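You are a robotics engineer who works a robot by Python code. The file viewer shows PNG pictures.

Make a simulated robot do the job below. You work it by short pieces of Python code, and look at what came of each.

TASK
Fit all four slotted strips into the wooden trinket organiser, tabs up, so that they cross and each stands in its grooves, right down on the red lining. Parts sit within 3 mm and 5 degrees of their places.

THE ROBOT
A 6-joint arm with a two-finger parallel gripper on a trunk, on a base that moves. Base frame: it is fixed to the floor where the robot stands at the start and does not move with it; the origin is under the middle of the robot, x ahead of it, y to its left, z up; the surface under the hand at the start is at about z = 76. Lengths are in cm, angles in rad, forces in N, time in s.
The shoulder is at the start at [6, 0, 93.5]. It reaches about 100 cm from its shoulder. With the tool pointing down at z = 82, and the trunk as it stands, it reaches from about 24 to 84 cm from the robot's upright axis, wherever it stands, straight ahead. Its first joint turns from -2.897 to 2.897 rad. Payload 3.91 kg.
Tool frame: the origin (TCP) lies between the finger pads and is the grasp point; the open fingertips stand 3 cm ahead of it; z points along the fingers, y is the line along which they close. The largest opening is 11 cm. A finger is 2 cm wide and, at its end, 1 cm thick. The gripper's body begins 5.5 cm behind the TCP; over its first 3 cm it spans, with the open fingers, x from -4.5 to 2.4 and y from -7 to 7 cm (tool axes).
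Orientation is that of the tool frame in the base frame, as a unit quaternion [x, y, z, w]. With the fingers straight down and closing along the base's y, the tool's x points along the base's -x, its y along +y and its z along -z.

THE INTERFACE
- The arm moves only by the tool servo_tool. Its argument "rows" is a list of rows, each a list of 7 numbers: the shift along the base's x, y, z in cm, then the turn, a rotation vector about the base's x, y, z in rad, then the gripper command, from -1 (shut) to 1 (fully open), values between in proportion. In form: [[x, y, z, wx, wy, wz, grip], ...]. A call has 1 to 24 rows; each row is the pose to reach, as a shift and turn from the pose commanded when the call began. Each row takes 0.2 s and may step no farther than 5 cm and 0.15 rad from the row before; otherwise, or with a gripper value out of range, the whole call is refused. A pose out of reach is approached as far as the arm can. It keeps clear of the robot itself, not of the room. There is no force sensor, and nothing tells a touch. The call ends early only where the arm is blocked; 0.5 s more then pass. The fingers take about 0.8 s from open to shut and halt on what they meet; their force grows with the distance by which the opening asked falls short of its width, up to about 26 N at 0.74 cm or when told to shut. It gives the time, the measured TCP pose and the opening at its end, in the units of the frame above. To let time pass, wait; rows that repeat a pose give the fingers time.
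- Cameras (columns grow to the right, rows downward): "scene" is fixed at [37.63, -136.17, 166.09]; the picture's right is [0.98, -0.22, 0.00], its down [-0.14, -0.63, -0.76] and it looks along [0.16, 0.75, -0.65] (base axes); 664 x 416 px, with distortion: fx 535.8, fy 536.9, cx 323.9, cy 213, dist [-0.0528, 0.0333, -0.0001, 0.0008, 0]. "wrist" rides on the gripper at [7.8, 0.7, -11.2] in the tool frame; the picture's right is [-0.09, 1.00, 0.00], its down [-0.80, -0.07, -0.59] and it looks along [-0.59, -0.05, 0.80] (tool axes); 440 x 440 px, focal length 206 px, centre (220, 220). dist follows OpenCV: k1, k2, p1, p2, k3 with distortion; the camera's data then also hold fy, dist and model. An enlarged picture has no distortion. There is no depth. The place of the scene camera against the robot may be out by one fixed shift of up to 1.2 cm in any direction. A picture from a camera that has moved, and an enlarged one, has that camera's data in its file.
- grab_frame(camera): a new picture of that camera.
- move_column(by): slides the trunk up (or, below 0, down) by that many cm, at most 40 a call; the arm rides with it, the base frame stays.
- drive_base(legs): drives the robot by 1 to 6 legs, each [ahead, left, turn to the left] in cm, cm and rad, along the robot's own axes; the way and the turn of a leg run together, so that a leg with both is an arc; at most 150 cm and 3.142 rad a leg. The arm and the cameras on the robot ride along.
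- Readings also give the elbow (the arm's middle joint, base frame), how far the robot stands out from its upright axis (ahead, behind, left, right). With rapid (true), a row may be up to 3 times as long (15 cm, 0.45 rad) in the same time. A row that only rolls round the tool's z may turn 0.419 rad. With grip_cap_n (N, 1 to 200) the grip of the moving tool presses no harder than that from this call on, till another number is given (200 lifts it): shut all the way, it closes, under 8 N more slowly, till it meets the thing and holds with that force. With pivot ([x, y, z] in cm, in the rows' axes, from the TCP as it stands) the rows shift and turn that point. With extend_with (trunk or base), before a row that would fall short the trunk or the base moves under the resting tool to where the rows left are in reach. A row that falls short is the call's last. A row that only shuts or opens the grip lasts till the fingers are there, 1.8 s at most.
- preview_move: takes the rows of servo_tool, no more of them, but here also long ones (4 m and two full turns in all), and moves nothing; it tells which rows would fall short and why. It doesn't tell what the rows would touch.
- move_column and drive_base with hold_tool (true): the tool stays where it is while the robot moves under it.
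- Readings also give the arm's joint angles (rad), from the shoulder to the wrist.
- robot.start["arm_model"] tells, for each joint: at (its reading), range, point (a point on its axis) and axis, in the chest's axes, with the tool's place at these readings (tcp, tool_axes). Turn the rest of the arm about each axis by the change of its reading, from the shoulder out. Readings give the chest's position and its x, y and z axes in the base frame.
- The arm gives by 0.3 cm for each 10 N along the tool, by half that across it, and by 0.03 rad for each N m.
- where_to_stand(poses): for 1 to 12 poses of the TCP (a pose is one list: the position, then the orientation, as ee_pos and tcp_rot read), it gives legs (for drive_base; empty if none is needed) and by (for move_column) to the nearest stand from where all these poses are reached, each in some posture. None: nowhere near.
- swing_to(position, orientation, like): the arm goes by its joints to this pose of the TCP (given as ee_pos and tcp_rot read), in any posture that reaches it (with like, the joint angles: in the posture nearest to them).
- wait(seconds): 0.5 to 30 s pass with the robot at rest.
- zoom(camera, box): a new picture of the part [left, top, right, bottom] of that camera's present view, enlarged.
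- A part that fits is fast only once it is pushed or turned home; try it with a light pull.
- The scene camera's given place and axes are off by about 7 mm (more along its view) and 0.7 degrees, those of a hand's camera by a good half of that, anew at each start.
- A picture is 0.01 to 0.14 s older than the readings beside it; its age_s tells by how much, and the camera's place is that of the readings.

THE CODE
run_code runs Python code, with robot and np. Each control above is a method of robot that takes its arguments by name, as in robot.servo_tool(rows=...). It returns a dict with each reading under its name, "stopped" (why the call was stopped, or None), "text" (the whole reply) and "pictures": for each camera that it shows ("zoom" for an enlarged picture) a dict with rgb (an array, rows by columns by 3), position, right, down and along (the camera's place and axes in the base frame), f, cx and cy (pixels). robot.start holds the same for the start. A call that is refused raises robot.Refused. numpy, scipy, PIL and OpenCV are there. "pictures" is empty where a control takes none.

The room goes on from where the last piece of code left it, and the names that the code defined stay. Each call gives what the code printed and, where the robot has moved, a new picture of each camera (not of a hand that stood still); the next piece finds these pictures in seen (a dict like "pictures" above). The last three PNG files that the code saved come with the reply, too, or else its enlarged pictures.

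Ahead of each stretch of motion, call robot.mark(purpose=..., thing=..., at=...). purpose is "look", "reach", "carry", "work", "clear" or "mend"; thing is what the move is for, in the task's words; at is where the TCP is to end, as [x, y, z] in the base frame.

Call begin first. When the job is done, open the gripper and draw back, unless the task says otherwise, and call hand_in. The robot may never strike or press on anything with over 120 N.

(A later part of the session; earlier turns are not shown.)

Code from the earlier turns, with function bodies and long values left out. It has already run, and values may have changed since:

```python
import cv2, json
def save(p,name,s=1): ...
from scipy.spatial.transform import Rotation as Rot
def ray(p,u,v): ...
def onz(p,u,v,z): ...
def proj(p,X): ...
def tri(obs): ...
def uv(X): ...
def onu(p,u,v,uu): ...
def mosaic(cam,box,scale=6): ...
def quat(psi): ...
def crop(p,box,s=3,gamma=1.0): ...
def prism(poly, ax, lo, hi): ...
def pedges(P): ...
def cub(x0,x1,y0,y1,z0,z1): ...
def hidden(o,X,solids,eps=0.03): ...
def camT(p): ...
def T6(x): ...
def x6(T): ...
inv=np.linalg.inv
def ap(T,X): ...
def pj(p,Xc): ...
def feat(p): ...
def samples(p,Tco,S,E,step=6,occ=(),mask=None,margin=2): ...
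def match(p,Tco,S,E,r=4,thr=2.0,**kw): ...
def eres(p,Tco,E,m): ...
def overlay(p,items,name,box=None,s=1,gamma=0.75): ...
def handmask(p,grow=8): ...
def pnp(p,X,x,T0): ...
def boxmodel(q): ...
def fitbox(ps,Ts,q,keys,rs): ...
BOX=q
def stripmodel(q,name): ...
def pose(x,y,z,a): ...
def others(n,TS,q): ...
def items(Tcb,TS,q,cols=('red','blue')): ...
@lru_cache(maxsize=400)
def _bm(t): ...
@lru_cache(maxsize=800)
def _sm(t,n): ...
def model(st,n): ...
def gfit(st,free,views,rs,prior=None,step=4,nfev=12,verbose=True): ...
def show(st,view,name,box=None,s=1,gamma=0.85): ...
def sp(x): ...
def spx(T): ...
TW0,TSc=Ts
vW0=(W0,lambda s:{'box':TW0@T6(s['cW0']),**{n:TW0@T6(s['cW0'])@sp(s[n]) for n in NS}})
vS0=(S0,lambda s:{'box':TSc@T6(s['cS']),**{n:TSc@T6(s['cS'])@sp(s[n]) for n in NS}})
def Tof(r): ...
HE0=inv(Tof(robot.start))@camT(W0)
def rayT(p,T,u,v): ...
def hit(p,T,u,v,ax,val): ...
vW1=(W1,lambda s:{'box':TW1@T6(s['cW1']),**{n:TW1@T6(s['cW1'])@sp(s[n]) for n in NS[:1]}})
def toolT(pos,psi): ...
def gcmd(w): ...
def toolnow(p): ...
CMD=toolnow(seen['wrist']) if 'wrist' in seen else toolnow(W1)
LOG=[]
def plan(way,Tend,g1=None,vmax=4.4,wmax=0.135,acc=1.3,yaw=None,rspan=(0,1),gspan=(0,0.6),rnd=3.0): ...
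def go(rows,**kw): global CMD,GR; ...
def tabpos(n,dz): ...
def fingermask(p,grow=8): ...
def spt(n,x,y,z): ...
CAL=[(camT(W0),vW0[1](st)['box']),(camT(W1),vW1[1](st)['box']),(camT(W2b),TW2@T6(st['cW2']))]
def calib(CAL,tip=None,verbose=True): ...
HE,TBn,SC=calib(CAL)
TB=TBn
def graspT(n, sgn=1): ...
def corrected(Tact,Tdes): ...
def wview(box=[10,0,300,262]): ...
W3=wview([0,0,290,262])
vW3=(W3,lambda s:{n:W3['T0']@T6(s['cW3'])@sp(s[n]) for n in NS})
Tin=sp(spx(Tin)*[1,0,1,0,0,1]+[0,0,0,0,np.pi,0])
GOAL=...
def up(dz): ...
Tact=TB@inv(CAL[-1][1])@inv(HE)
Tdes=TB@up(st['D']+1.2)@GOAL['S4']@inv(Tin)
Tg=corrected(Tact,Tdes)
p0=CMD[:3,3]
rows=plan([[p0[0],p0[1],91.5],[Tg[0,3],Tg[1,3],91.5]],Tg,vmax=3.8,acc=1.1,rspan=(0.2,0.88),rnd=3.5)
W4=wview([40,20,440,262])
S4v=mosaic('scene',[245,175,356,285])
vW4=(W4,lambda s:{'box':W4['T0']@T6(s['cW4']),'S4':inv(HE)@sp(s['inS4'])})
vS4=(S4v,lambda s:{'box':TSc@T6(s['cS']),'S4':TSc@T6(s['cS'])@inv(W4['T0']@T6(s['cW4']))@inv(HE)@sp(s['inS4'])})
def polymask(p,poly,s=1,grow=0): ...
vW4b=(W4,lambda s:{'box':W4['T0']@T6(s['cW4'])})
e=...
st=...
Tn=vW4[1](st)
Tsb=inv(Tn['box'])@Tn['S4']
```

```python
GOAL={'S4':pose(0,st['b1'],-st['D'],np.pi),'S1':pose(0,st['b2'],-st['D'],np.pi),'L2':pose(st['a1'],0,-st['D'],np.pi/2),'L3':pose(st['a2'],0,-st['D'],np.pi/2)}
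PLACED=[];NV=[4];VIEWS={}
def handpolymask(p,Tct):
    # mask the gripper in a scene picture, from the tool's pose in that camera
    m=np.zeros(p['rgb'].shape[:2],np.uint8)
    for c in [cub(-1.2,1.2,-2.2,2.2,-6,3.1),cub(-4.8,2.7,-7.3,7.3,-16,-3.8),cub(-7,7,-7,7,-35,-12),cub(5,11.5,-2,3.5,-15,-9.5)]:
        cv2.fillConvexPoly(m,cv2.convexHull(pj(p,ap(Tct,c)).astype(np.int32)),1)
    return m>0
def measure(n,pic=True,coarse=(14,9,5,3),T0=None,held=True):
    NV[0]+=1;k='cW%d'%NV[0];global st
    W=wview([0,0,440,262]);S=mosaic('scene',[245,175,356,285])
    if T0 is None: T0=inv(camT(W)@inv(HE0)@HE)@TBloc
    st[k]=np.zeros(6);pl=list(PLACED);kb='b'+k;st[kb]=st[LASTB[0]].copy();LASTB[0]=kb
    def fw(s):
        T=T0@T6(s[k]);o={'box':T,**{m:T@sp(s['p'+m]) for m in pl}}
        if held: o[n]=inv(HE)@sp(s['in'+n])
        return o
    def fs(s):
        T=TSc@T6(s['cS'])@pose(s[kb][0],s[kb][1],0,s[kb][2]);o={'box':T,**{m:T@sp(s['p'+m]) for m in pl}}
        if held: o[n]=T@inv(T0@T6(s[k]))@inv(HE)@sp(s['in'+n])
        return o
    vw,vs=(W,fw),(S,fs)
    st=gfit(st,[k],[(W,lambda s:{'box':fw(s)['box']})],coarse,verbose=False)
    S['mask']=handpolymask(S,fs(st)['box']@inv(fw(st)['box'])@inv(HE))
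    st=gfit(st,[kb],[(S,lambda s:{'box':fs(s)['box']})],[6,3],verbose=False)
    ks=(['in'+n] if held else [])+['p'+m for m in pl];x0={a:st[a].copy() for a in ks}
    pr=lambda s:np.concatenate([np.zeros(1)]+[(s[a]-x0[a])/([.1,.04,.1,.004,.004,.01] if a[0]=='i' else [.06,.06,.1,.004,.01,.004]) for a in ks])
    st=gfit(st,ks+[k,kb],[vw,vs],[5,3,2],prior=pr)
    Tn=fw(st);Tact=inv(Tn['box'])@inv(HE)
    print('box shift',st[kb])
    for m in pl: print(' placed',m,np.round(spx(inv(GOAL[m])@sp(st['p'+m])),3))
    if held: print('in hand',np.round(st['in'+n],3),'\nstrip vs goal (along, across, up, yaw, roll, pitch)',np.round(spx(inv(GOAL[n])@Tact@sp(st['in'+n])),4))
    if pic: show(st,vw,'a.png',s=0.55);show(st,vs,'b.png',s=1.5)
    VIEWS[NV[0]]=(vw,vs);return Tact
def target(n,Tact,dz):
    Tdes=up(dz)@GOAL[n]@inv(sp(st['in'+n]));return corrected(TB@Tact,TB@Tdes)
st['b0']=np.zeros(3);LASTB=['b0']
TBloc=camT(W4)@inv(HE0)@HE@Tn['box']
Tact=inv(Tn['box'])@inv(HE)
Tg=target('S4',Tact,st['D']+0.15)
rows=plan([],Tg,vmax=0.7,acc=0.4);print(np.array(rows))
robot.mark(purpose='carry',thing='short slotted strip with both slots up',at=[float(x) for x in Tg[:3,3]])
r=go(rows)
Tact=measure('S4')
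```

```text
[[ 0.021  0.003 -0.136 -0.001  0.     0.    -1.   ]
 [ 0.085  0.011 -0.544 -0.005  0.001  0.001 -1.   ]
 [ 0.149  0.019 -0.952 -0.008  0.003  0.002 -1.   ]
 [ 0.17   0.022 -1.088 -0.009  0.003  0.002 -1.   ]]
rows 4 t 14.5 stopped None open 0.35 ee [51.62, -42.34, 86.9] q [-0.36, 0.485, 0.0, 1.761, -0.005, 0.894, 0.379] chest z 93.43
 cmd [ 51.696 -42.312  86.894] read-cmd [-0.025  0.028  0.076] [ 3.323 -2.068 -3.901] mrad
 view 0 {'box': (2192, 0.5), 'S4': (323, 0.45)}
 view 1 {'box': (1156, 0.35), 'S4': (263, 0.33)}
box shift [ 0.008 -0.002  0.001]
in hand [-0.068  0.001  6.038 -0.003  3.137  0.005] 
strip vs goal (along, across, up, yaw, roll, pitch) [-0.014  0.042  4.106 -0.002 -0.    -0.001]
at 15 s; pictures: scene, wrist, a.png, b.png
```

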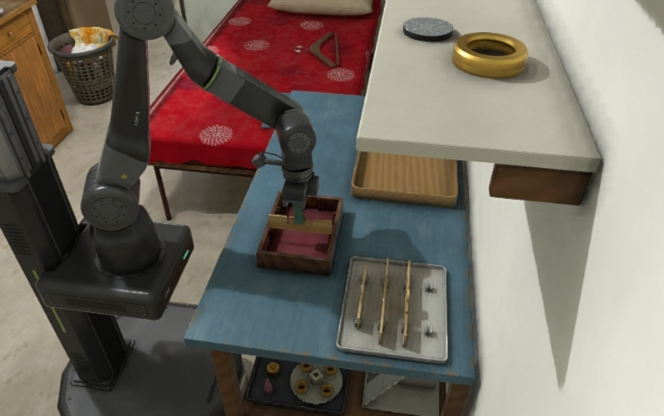

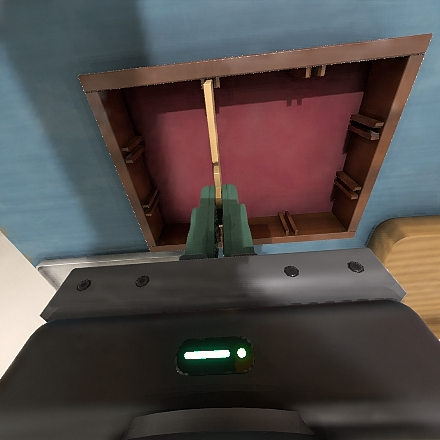

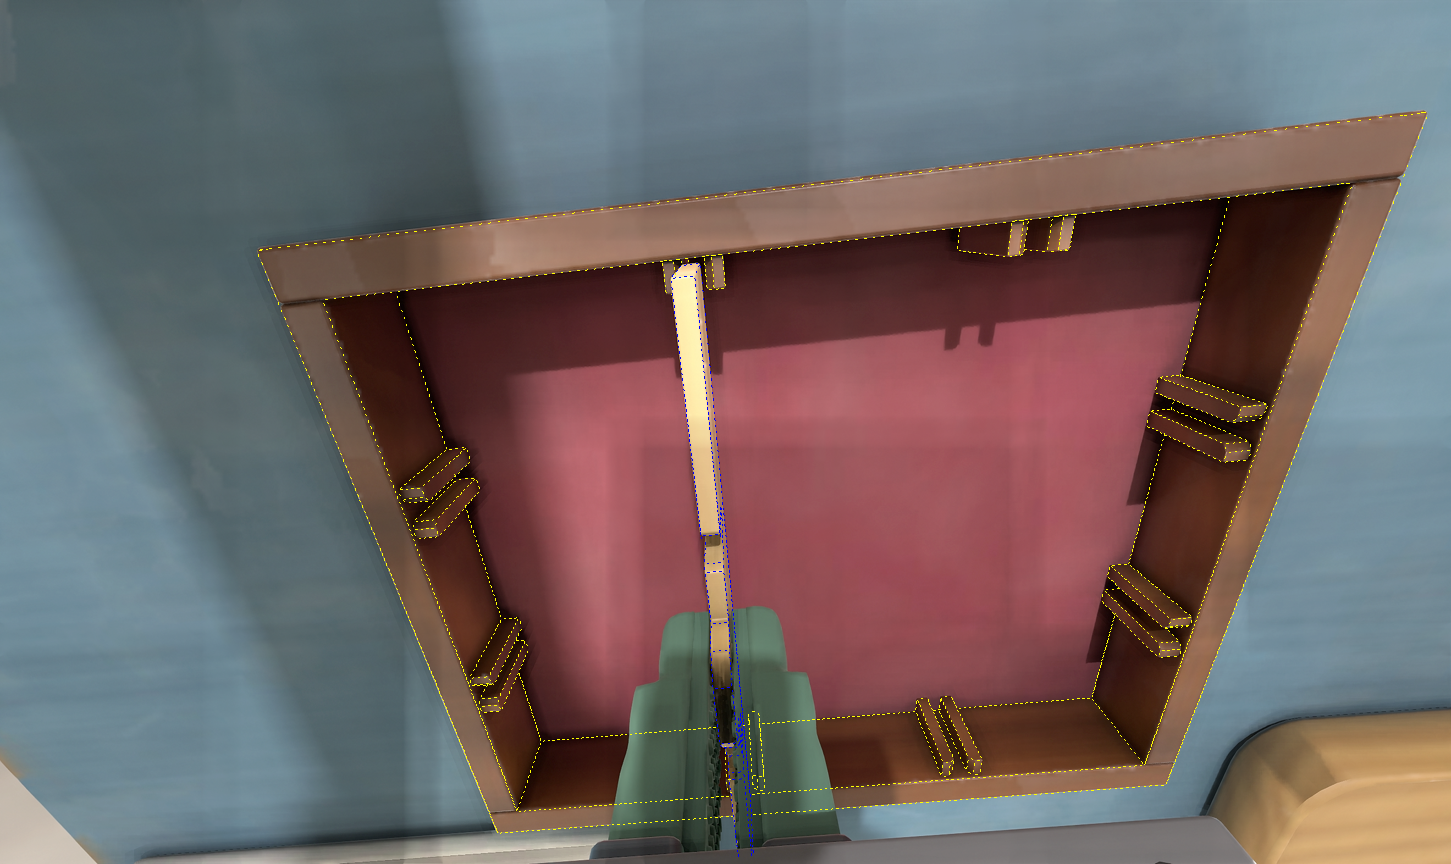

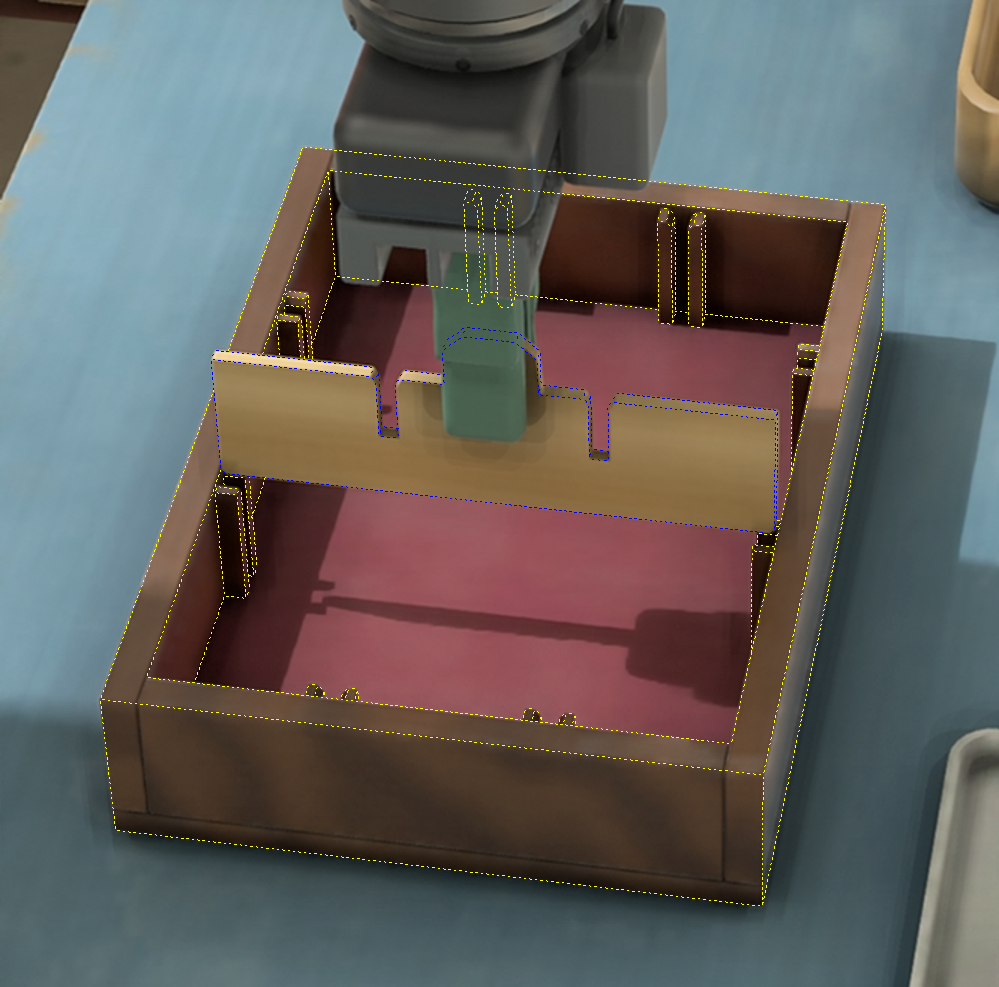

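```python
Tg=target('S4',Tact,-0.12)
rows=plan([Tg[:3,3]+[0,0,3.9]],Tg,vmax=0.7,acc=0.3,rspan=(0,0.15),rnd=0.2);print(np.array(rows))
robot.mark(purpose='work',thing='short slotted strip, down its grooves onto the red lining',at=[float(x) for x in Tg[:3,3]])
r=go(rows)
Tact=measure('S4')
```

```text
[[-0.001  0.019 -0.129 -0.    -0.     0.    -1.   ]
 [-0.003  0.048 -0.517 -0.001 -0.001  0.002 -1.   ]
 [-0.003  0.048 -1.135 -0.001 -0.001  0.002 -1.   ]
 [-0.003  0.048 -1.786 -0.001 -0.001  0.002 -1.   ]
 [-0.003  0.048 -2.437 -0.001 -0.001  0.002 -1.   ]
 [-0.003  0.048 -3.089 -0.001 -0.001  0.002 -1.   ]
 [-0.003  0.048 -3.707 -0.001 -0.001  0.002 -1.   ]
 [-0.003  0.048 -4.096 -0.001 -0.001  0.002 -1.   ]
 [-0.003  0.048 -4.226 -0.001 -0.001  0.002 -1.   ]]
rows 9 t 16.4 stopped None open 0.35 ee [51.71, -42.34, 82.76] q [-0.361, 0.565, 0.0, 1.796, -0.007, 0.778, 0.375] chest z 93.43
 cmd [ 51.693 -42.264  82.668] read-cmd [ 0.027 -0.143  0.282] [ 2.825 -0.585  1.08 ] mrad
 view 0 {'box': (2101, 0.5), 'S4': (312, 0.42)}
 view 1 {'box': (1101, 0.32), 'S4': (207, 0.26)}
box shift [0.001 0.042 0.003]
in hand [-0.061 -0.007  6.017  0.     3.138  0.004] 
strip vs goal (along, across, up, yaw, roll, pitch) [ 0.048 -0.004  0.032  0.001  0.002 -0.001]
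at 16 s; pictures: scene, wrist, a.png, b.png
```

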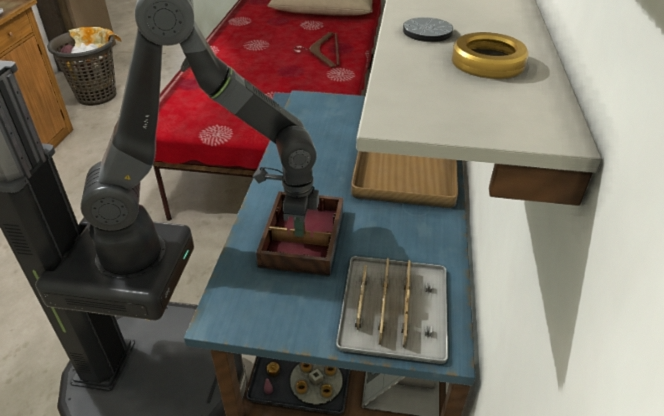

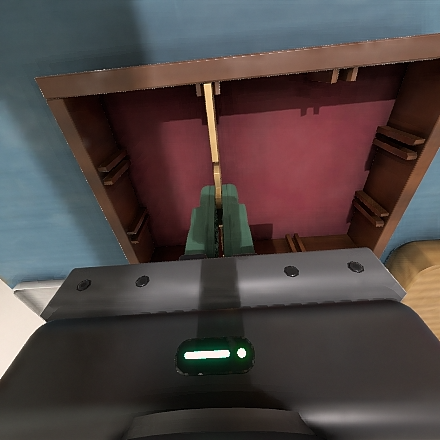

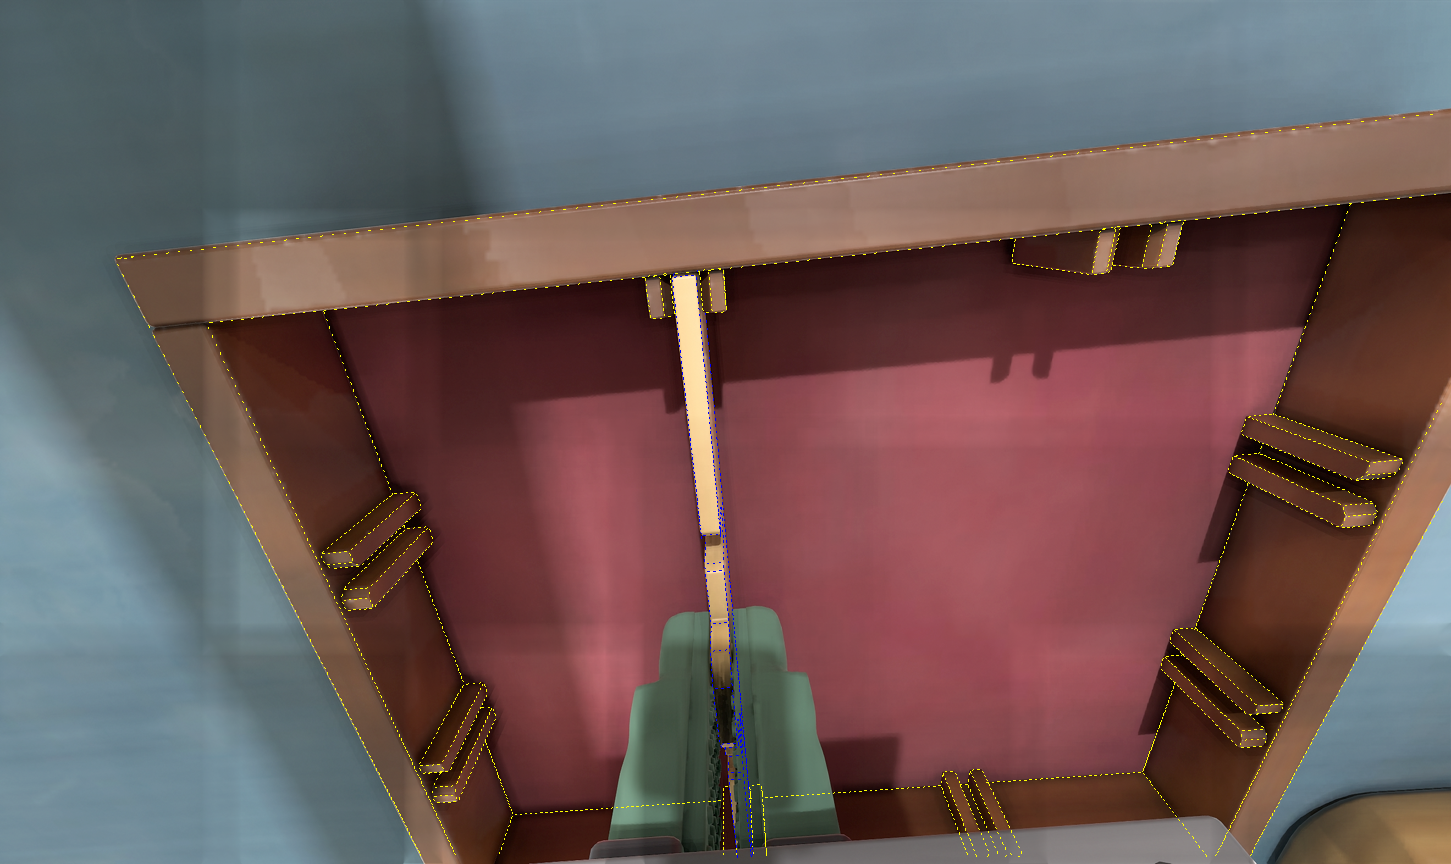

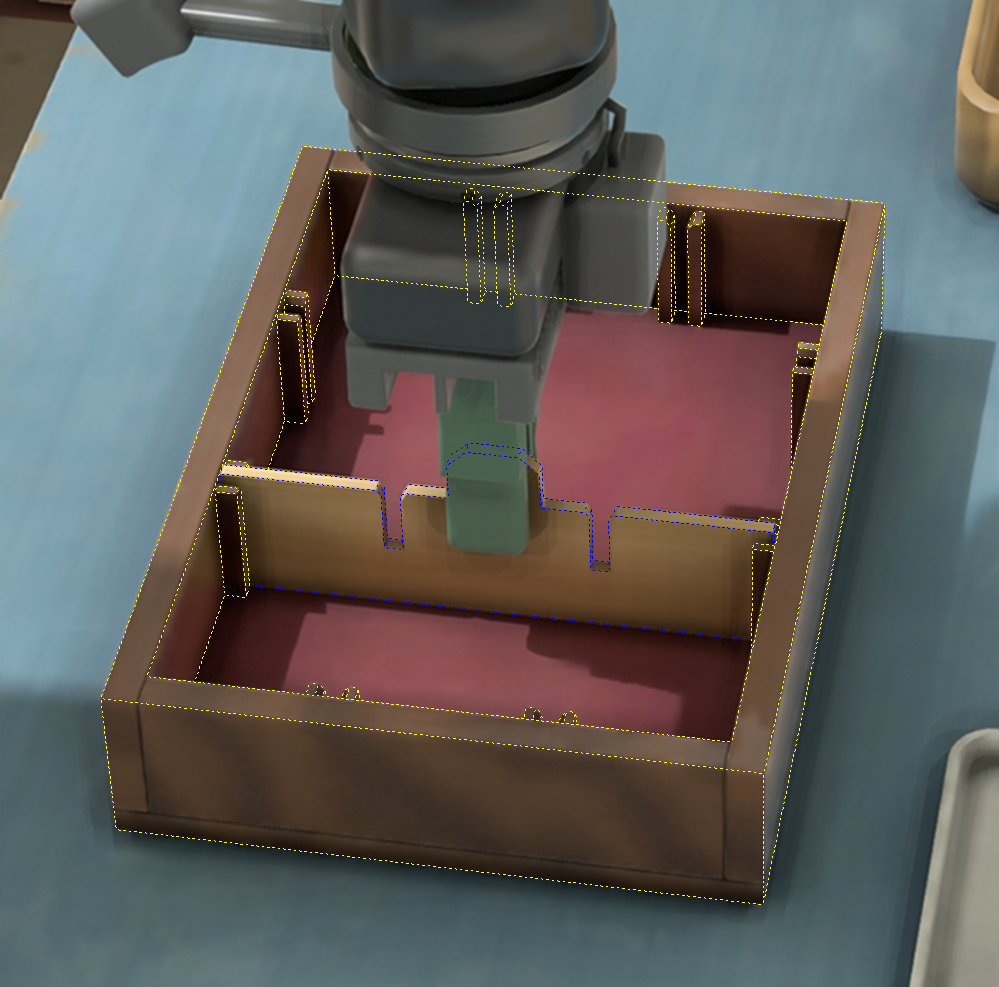

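```python
TBloc=TBloc@pose(st[LASTB[0]][0],st[LASTB[0]][1],0,st[LASTB[0]][2])
robot.mark(purpose='work',thing='short slotted strip: press home and try with a light pull',at=[float(x) for x in CMD[:3,3]+[0,0,-0.45]])
r=go([[0,0,-0.25,0,0,0,-1],[0,0,-0.45,0,0,0,-1]])
Tact=measure('S4',pic=False);print('tool z',Tact[2,3])
robot.mark(purpose='work',thing='short slotted strip: light pull',at=[float(x) for x in CMD[:3,3]+[0,0,0.85]])
r=go([[0,0,0.45,0,0,0,-1],[0,0,0.85,0,0,0,-1]])
Tact=measure('S4');print('tool z',Tact[2,3])
```

```text
rows 2 t 17.0 stopped None open 0.35 ee [51.71, -42.35, 82.76] q [-0.361, 0.569, 0.0, 1.794, -0.005, 0.778, 0.372] chest z 93.52
 cmd [ 51.693 -42.264  82.218] read-cmd [ 0.022 -0.143  0.722] [ 3.838 -1.11   0.805] mrad
 view 0 {'box': (2092, 0.5), 'S4': (313, 0.46)}
 view 1 {'box': (1110, 0.34), 'S4': (203, 0.3)}
box shift [0.    0.043 0.003]
in hand [-0.077 -0.008  6.056  0.     3.138  0.004] 
strip vs goal (along, across, up, yaw, roll, pitch) [ 0.038 -0.002 -0.011  0.001  0.002 -0.001]
tool z 2.0927304263401343
rows 2 t 18.0 stopped None open 0.35 ee [51.89, -42.27, 83.14] q [-0.365, 0.56, 0.0, 1.794, -0.016, 0.787, 0.386] chest z 93.44
 cmd [ 51.693 -42.264  83.068] read-cmd [0.023 0.02  0.112] [-5.372  2.135  0.23 ] mrad
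 view 0 {'box': (2111, 0.49), 'S4': (312, 0.48)}
 view 1 {'box': (1112, 0.36), 'S4': (212, 0.26)}
box shift [0.003 0.03  0.003]
in hand [-0.08   0.     6.066 -0.     3.136  0.005] 
strip vs goal (along, across, up, yaw, roll, pitch) [-0.038  0.039  0.259 -0.002  0.006 -0.001]
tool z 2.3725362030095347
at 18 s; pictures: scene, wrist, a.png, b.png
```

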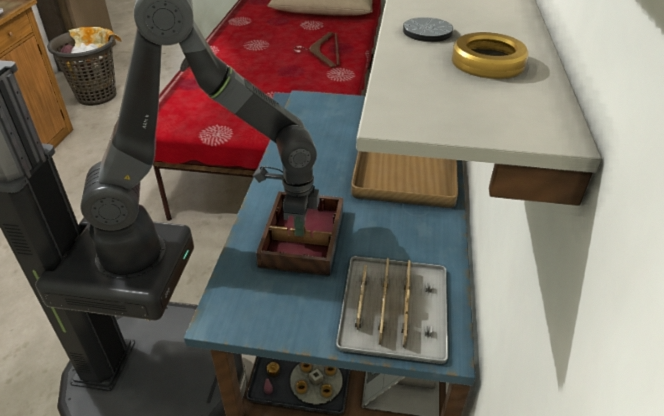

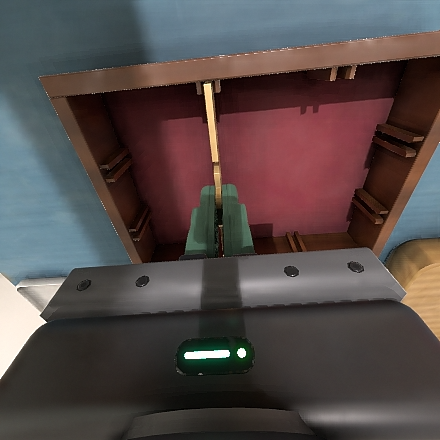

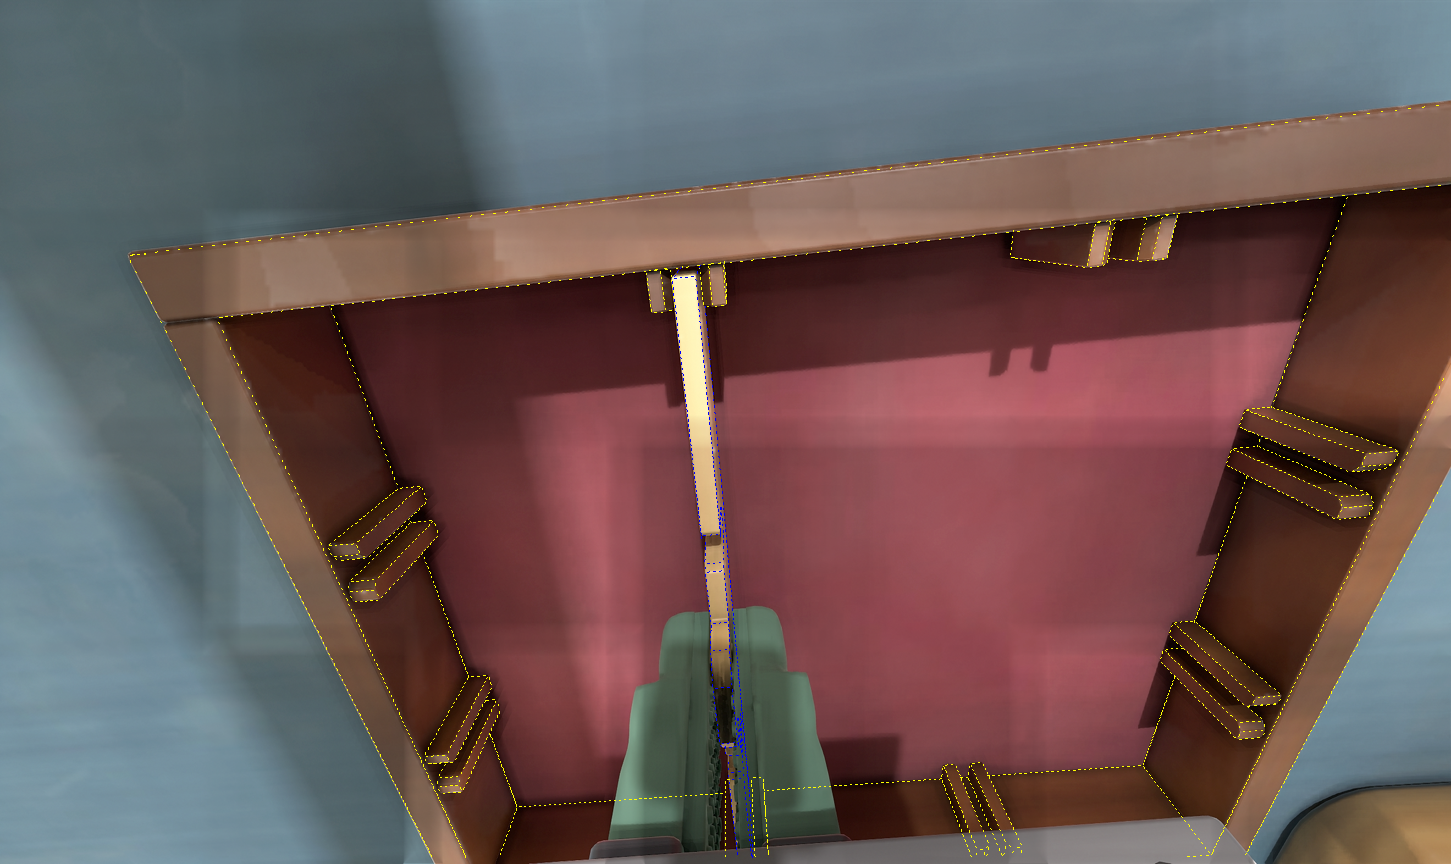

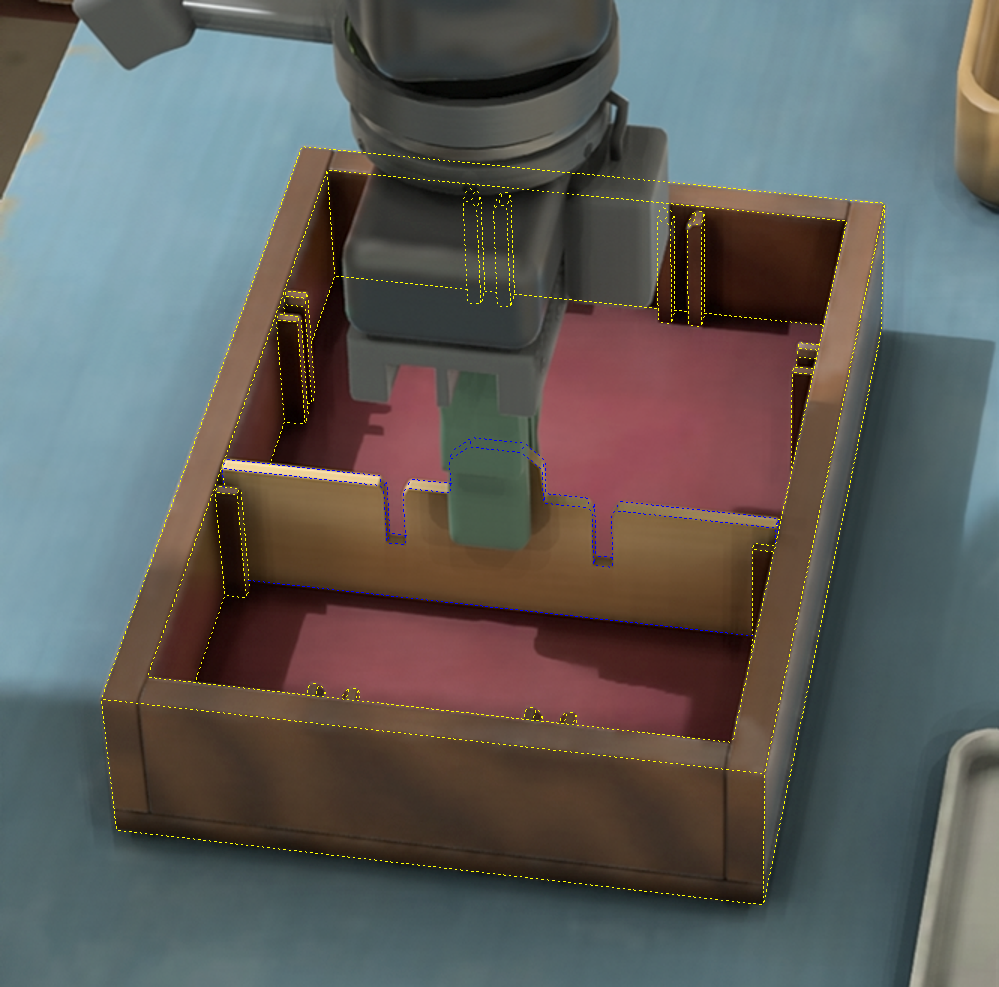

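```python
Tg=target('S4',Tact,0.0);d=Tg[:3,3]-CMD[:3,3];w=Rot.from_matrix(Tg[:3,:3]@CMD[:3,:3].T).as_rotvec()*0.5;d[:2]*=0.5;print(d,w)
zs=[0.5,1.5,2.7,3.6,4.0,3.85,3.4,2.7,1.9,1.1,0.4,d[2],d[2]-0.5,d[2]-1.0]
rows=[[float(d[0]),float(d[1]),float(z),*map(float,w),-1.0] for z in zs]
robot.mark(purpose='work',thing='short slotted strip: lift clear and press home again',at=[float(x) for x in CMD[:3,3]+rows[-1][:3]])
r=go(rows)
Tact=measure('S4');print('tool z',Tact[2,3])
```

```text
[-0.019  0.007 -0.259] [ 0.003 -0.001  0.001]
rows 14 t 21.0 stopped None open 0.36 ee [51.57, -42.23, 82.76] q [-0.363, 0.569, 0.0, 1.796, -0.007, 0.773, 0.379] chest z 93.45
 cmd [ 51.674 -42.257  81.809] read-cmd [0.034 0.119 1.069] [-0.827 -2.75  -0.134] mrad
 view 0 {'box': (2102, 0.49), 'S4': (271, 0.5)}
 view 1 {'box': (1093, 0.35), 'S4': (138, 0.29)}
box shift [-0.027  0.062  0.004]
in hand [-0.065 -0.011  6.036 -0.     3.138  0.007] 
strip vs goal (along, across, up, yaw, roll, pitch) [ 0.043 -0.02  -0.013 -0.001  0.002 -0.001]
tool z 2.070872472537703
at 21 s; pictures: scene, wrist, a.png, b.png
```

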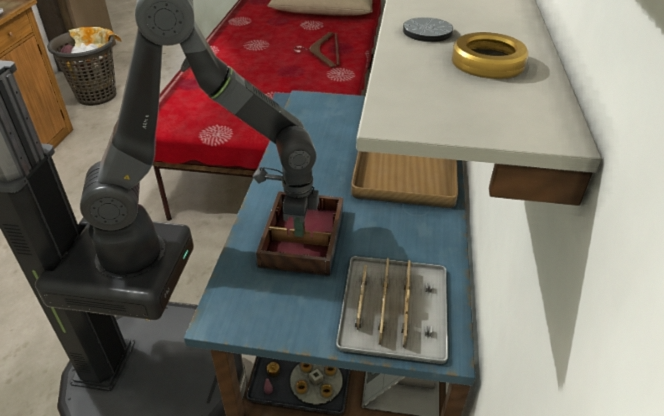

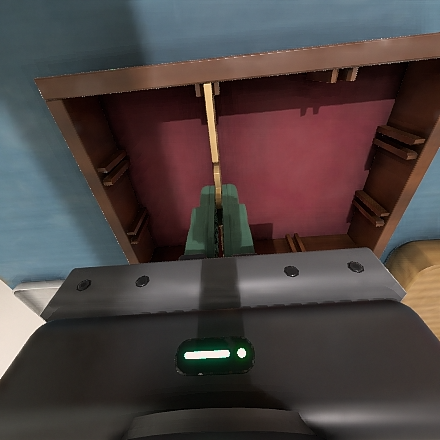

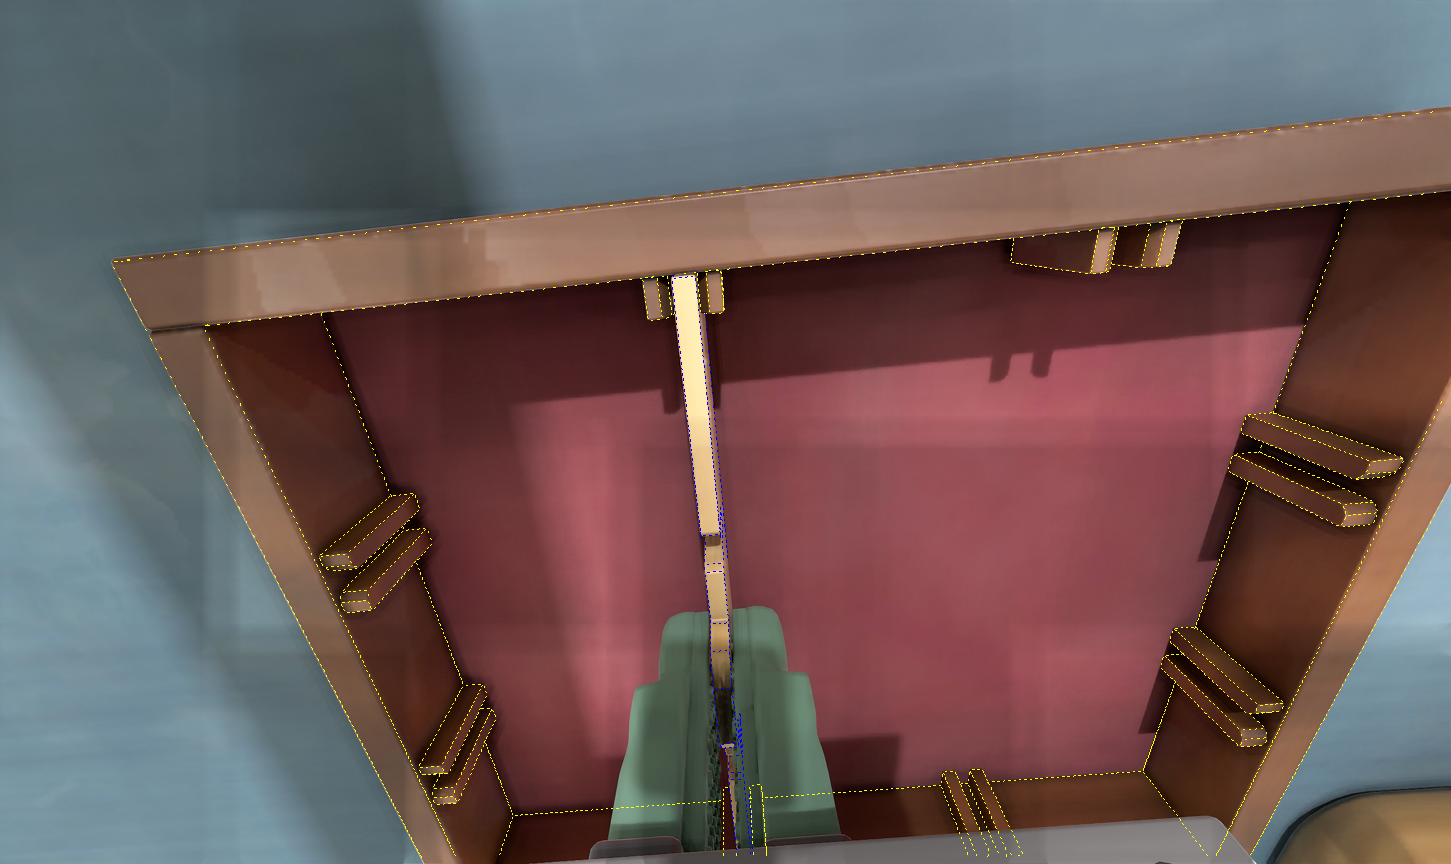

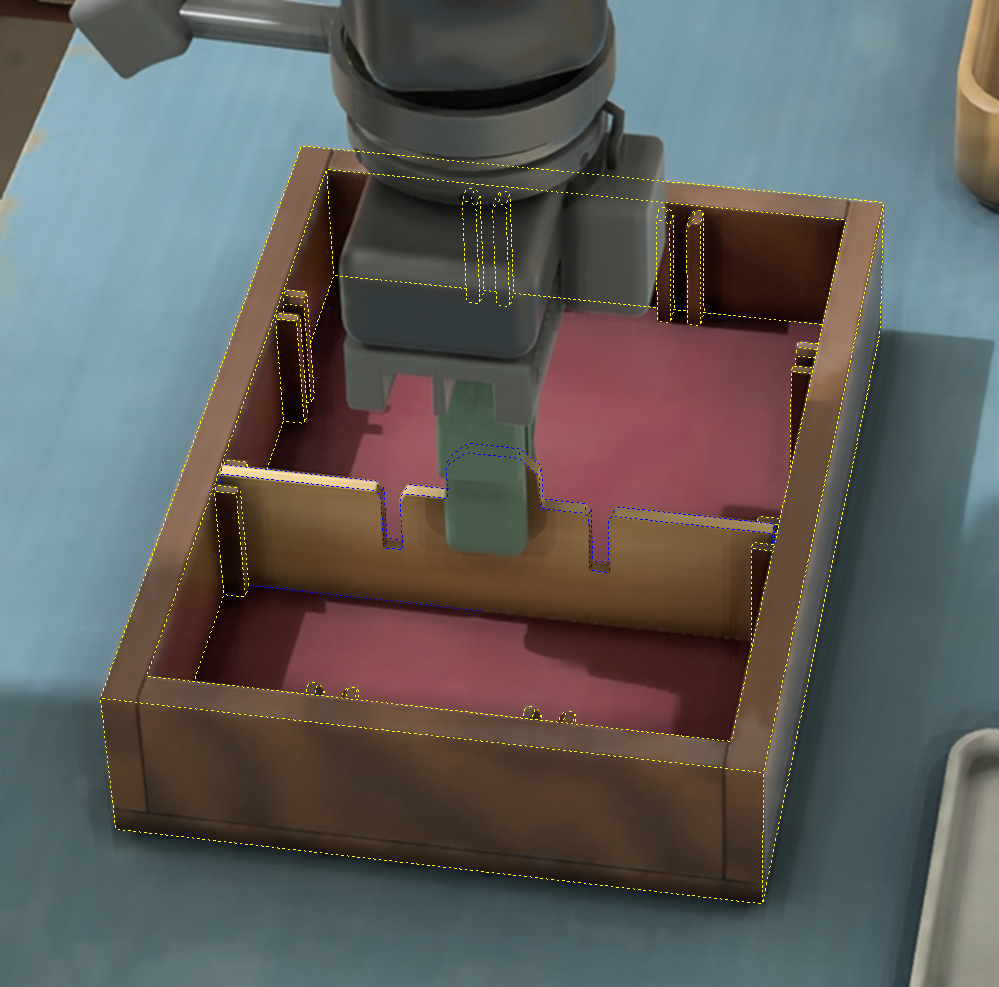

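```python
robot.mark(purpose='work',thing='short slotted strip: light pull',at=[float(x) for x in CMD[:3,3]+[0,0,1.25]])
r=go([[0,0,0.5,0,0,0,-1],[0,0,0.95,0,0,0,-1]])
r=go([[0,0,0.1,0,0,0,-1],[0,0,0.3,0,0,0,-1]],grip_cap_n=1.5)
Tact=measure('S4',pic=False);print('tool z',Tact[2,3])
```

```text
rows 2 t 21.8 stopped None open 0.35 ee [51.56, -42.28, 82.75] q [-0.361, 0.564, 0.0, 1.799, -0.005, 0.773, 0.374] chest z 93.47
 cmd [ 51.674 -42.257  82.759] read-cmd [-0.115  0.014  0.061] [ 1.157 -4.042  1.655] mrad
rows 2 t 23.0 stopped None open 0.38 ee [51.62, -42.16, 83.22] q [-0.361, 0.559, 0.0, 1.796, -0.005, 0.784, 0.375] chest z 93.5
 cmd [ 51.674 -42.257  83.059] read-cmd [-0.04   0.012  0.115] [-0.873 -2.216  0.321] mrad
 view 0 {'box': (2096, 0.5), 'S4': (324, 0.47)}
 view 1 {'box': (1090, 0.36), 'S4': (209, 0.28)}
box shift [-0.027  0.063  0.003]
in hand [-0.058 -0.003  6.013 -0.001  3.137  0.009] 
strip vs goal (along, across, up, yaw, roll, pitch) [ 0.037  0.023  0.295  0.001 -0.    -0.004]
tool z 2.355827435991271
at 23 s; pictures: scene, wrist, 362_zoom.png, 363_zoom.png, 364_zoom.png
```

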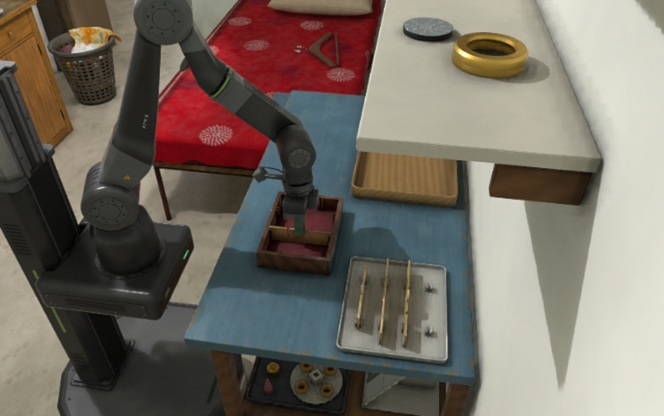

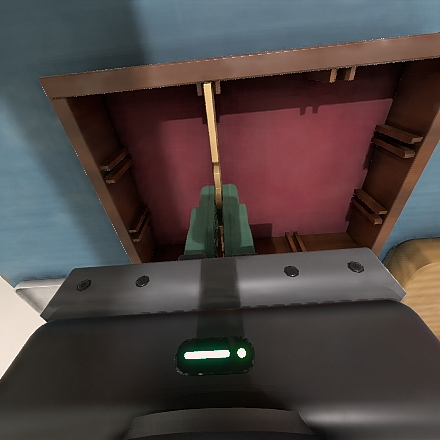

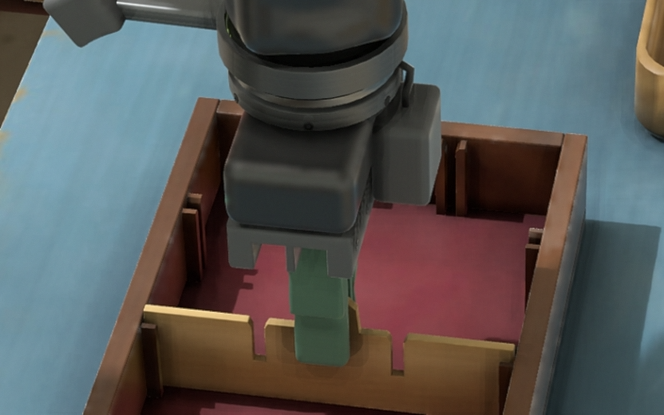

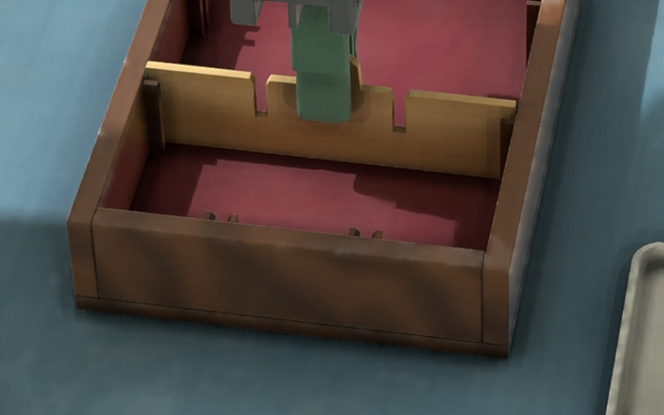

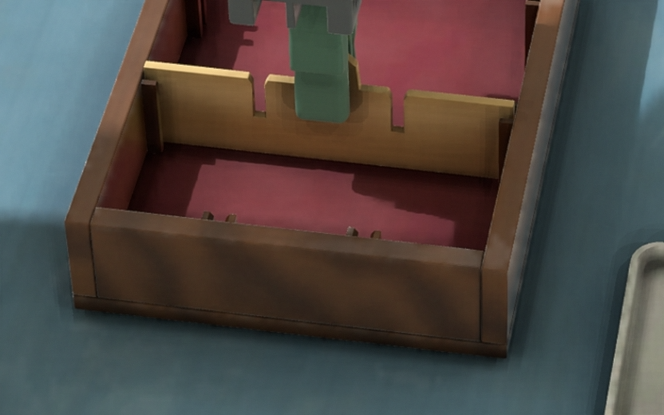

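```python
robot.mark(purpose='work',thing='short slotted strip, back down on the red lining',at=[float(x) for x in CMD[:3,3]+[0,0,-0.42]])
r=go([[0,0,-0.25,0,0,0,-1],[0,0,-0.42,0,0,0,-1]])
st['pS4']=spx(pose(0,0,0.01,0)@GOAL['S4']@pose(0.04,0,0,0));PLACED.append('S4')
robot.mark(purpose='clear',thing='short slotted strip',at=[float(x) for x in CMD[:3,3]])
r=go([[0,0,0,0,0,0,gcmd(2.6)]],grip_cap_n=200)
# command pose for a grasp on the tray, from the one that was measured at the first strip
Cg,_,_=LOG[1];Tact_g=TB@inv(CAL[3][1])@inv(HE)
def trayT(n,sgn=1):
    Tdes=TB@sp(st[n]*[1,1,1,1,0,0])@graspT(n,sgn);T=Cg.copy()
    T[:3,3]+=Tdes[:3,3]-Tact_g[:3,3];T[:3,:3]=Tdes[:3,:3]@Tact_g[:3,:3].T@Cg[:3,:3];return T
Tg=trayT('L3');p0=CMD[:3,3];p1=Tg[:3,3]
rows=plan([[p0[0],p0[1],89],[p1[0],p1[1],89]],Tg,vmax=3.6,acc=1.0,rspan=(0.12,0.84),rnd=3.0)
print(Tg);print(np.array(rows));print(robot.preview_move(rows=rows)['text'])
```

```text
rows 2 t 23.7 stopped None open 0.39 ee [51.68, -42.28, 82.67] q [-0.361, 0.565, 0.0, 1.798, -0.005, 0.775, 0.375] chest z 93.5
 cmd [ 51.674 -42.257  82.639] read-cmd [-0.082 -0.16   0.262] [-0.37  -0.559 -0.666] mrad
rows 1 t 24.5 stopped None open 2.57 ee [51.71, -42.2, 82.77] q [-0.363, 0.567, 0.0, 1.799, -0.007, 0.775, 0.377] chest z 93.5
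 cmd [ 51.674 -42.257  82.639] read-cmd [-0.096  0.044  0.041] [-0.366  0.878 -0.197] mrad
[[ -0.362  -0.932  -0.001  69.984]
 [ -0.932   0.362   0.001 -67.241]
 [ -0.001   0.001  -1.     82.404]
 [  0.      0.      0.      1.   ]]
[[  0.      0.      0.475   0.      0.      0.     -0.527]
 [  0.      0.      1.901   0.      0.      0.     -0.527]
 [  0.051  -0.07    4.272   0.      0.      0.     -0.527]
 [  0.96   -1.31    6.148  -0.      0.      0.096  -0.527]
 [  2.426  -3.31    6.361   0.      0.001   0.227  -0.527]
 [  3.905  -5.329   6.361   0.      0.002   0.358  -0.527]
 [  5.384  -7.347   6.361   0.      0.002   0.489  -0.527]
 [  6.864  -9.366   6.361   0.001   0.003   0.62   -0.527]
 [  8.343 -11.384   6.361   0.001   0.003   0.751  -0.527]
 [  9.822 -13.403   6.361   0.002   0.004   0.882  -0.527]
 [ 11.302 -15.421   6.361   0.002   0.005   1.013  -0.527]
 [ 12.781 -17.44    6.361   0.003   0.005   1.144  -0.527]
 [ 14.26  -19.458   6.361   0.003   0.006   1.275  -0.527]
 [ 15.74  -21.477   6.361   0.004   0.006   1.406  -0.527]
 [ 17.211 -23.485   6.217   0.005   0.006   1.537  -0.527]
 [ 18.28  -24.944   4.04    0.005   0.006   1.57   -0.527]
 [ 18.31  -24.984   1.666   0.005   0.006   1.57   -0.527]
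 [ 18.31  -24.984   0.24    0.005   0.006   1.57   -0.527]
 [ 18.31  -24.984  -0.235   0.005   0.006   1.57   -0.527]]
every row is in reach
at 25 s; pictures: scene, wrist
```

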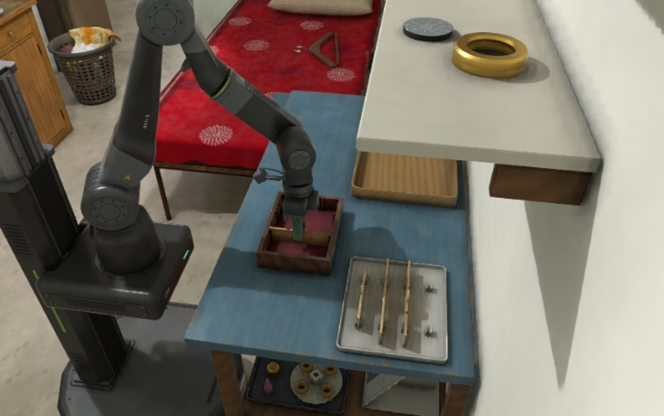

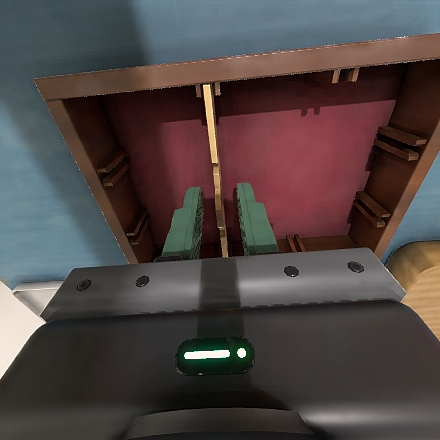

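```python
rows=plan([[p0[0],p0[1],89.8],[p1[0],p1[1],89.8]],Tg,vmax=3.6,acc=0.7,rspan=(0.12,0.82),rnd=3.2)
print(np.array(rows)[-7:],len(rows))
robot.mark(purpose='reach',thing='tab of the far long slotted strip',at=[float(x) for x in Tg[:3,3]])
r=go(rows)
ONTRAY=['S1','L2','L3']
def measure_tray(n):
    global st
    NV[0]+=1;k='cW%d'%NV[0];W=wview([0,0,440,262]);st[k]=np.zeros(6);ns=list(ONTRAY)
    vw=(W,lambda s:{m:W['T0']@T6(s[k])@sp(s[m]) for m in ns})
    st=gfit(st,[k],[vw],[12,8,5,3],prior=lambda s:x6(inv(HE@W['T0'])@HE@W['T0']@T6(s[k]))*[0,0,0,1,1,1]/0.003)
    Tin=HE@vw[1](st)[n];print('in tool',np.round(spx(Tin),4));show(st,vw,'a.png',s=0.55);VIEWS[NV[0]]=(vw,)
    return TB@inv(W['T0']@T6(st[k]))@inv(HE),Tin
TactT,Tin=measure_tray('L3')
```

```text
[[ 15.687 -21.405   7.161   0.004   0.006   1.421  -0.527]
 [ 17.151 -23.402   7.002   0.005   0.006   1.551  -0.527]
 [ 18.241 -24.891   5.051   0.005   0.006   1.57   -0.527]
 [ 18.31  -24.984   2.743   0.005   0.006   1.57   -0.527]
 [ 18.31  -24.984   1.088   0.005   0.006   1.57   -0.527]
 [ 18.31  -24.984   0.096   0.005   0.006   1.57   -0.527]
 [ 18.31  -24.984  -0.235   0.005   0.006   1.57   -0.527]] 21
rows 21 t 29.1 stopped None open 2.57 ee [69.88, -67.32, 82.53] q [0.033, 1.028, 0.0, 0.888, 0.003, 1.223, -1.592] chest z 93.67
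 cmd [ 69.984 -67.241  82.404] read-cmd [ 0.031  0.061 -0.022] [ 2.155 -3.405 -3.897] mrad
 view 0 {'S1': (669, 0.69), 'L2': (577, 0.3), 'L3': (694, 0.73)}
in tool [-0.63  -0.004  6.046 -0.007  3.141  0.006]
at 29 s; pictures: scene, wrist, a.png
```

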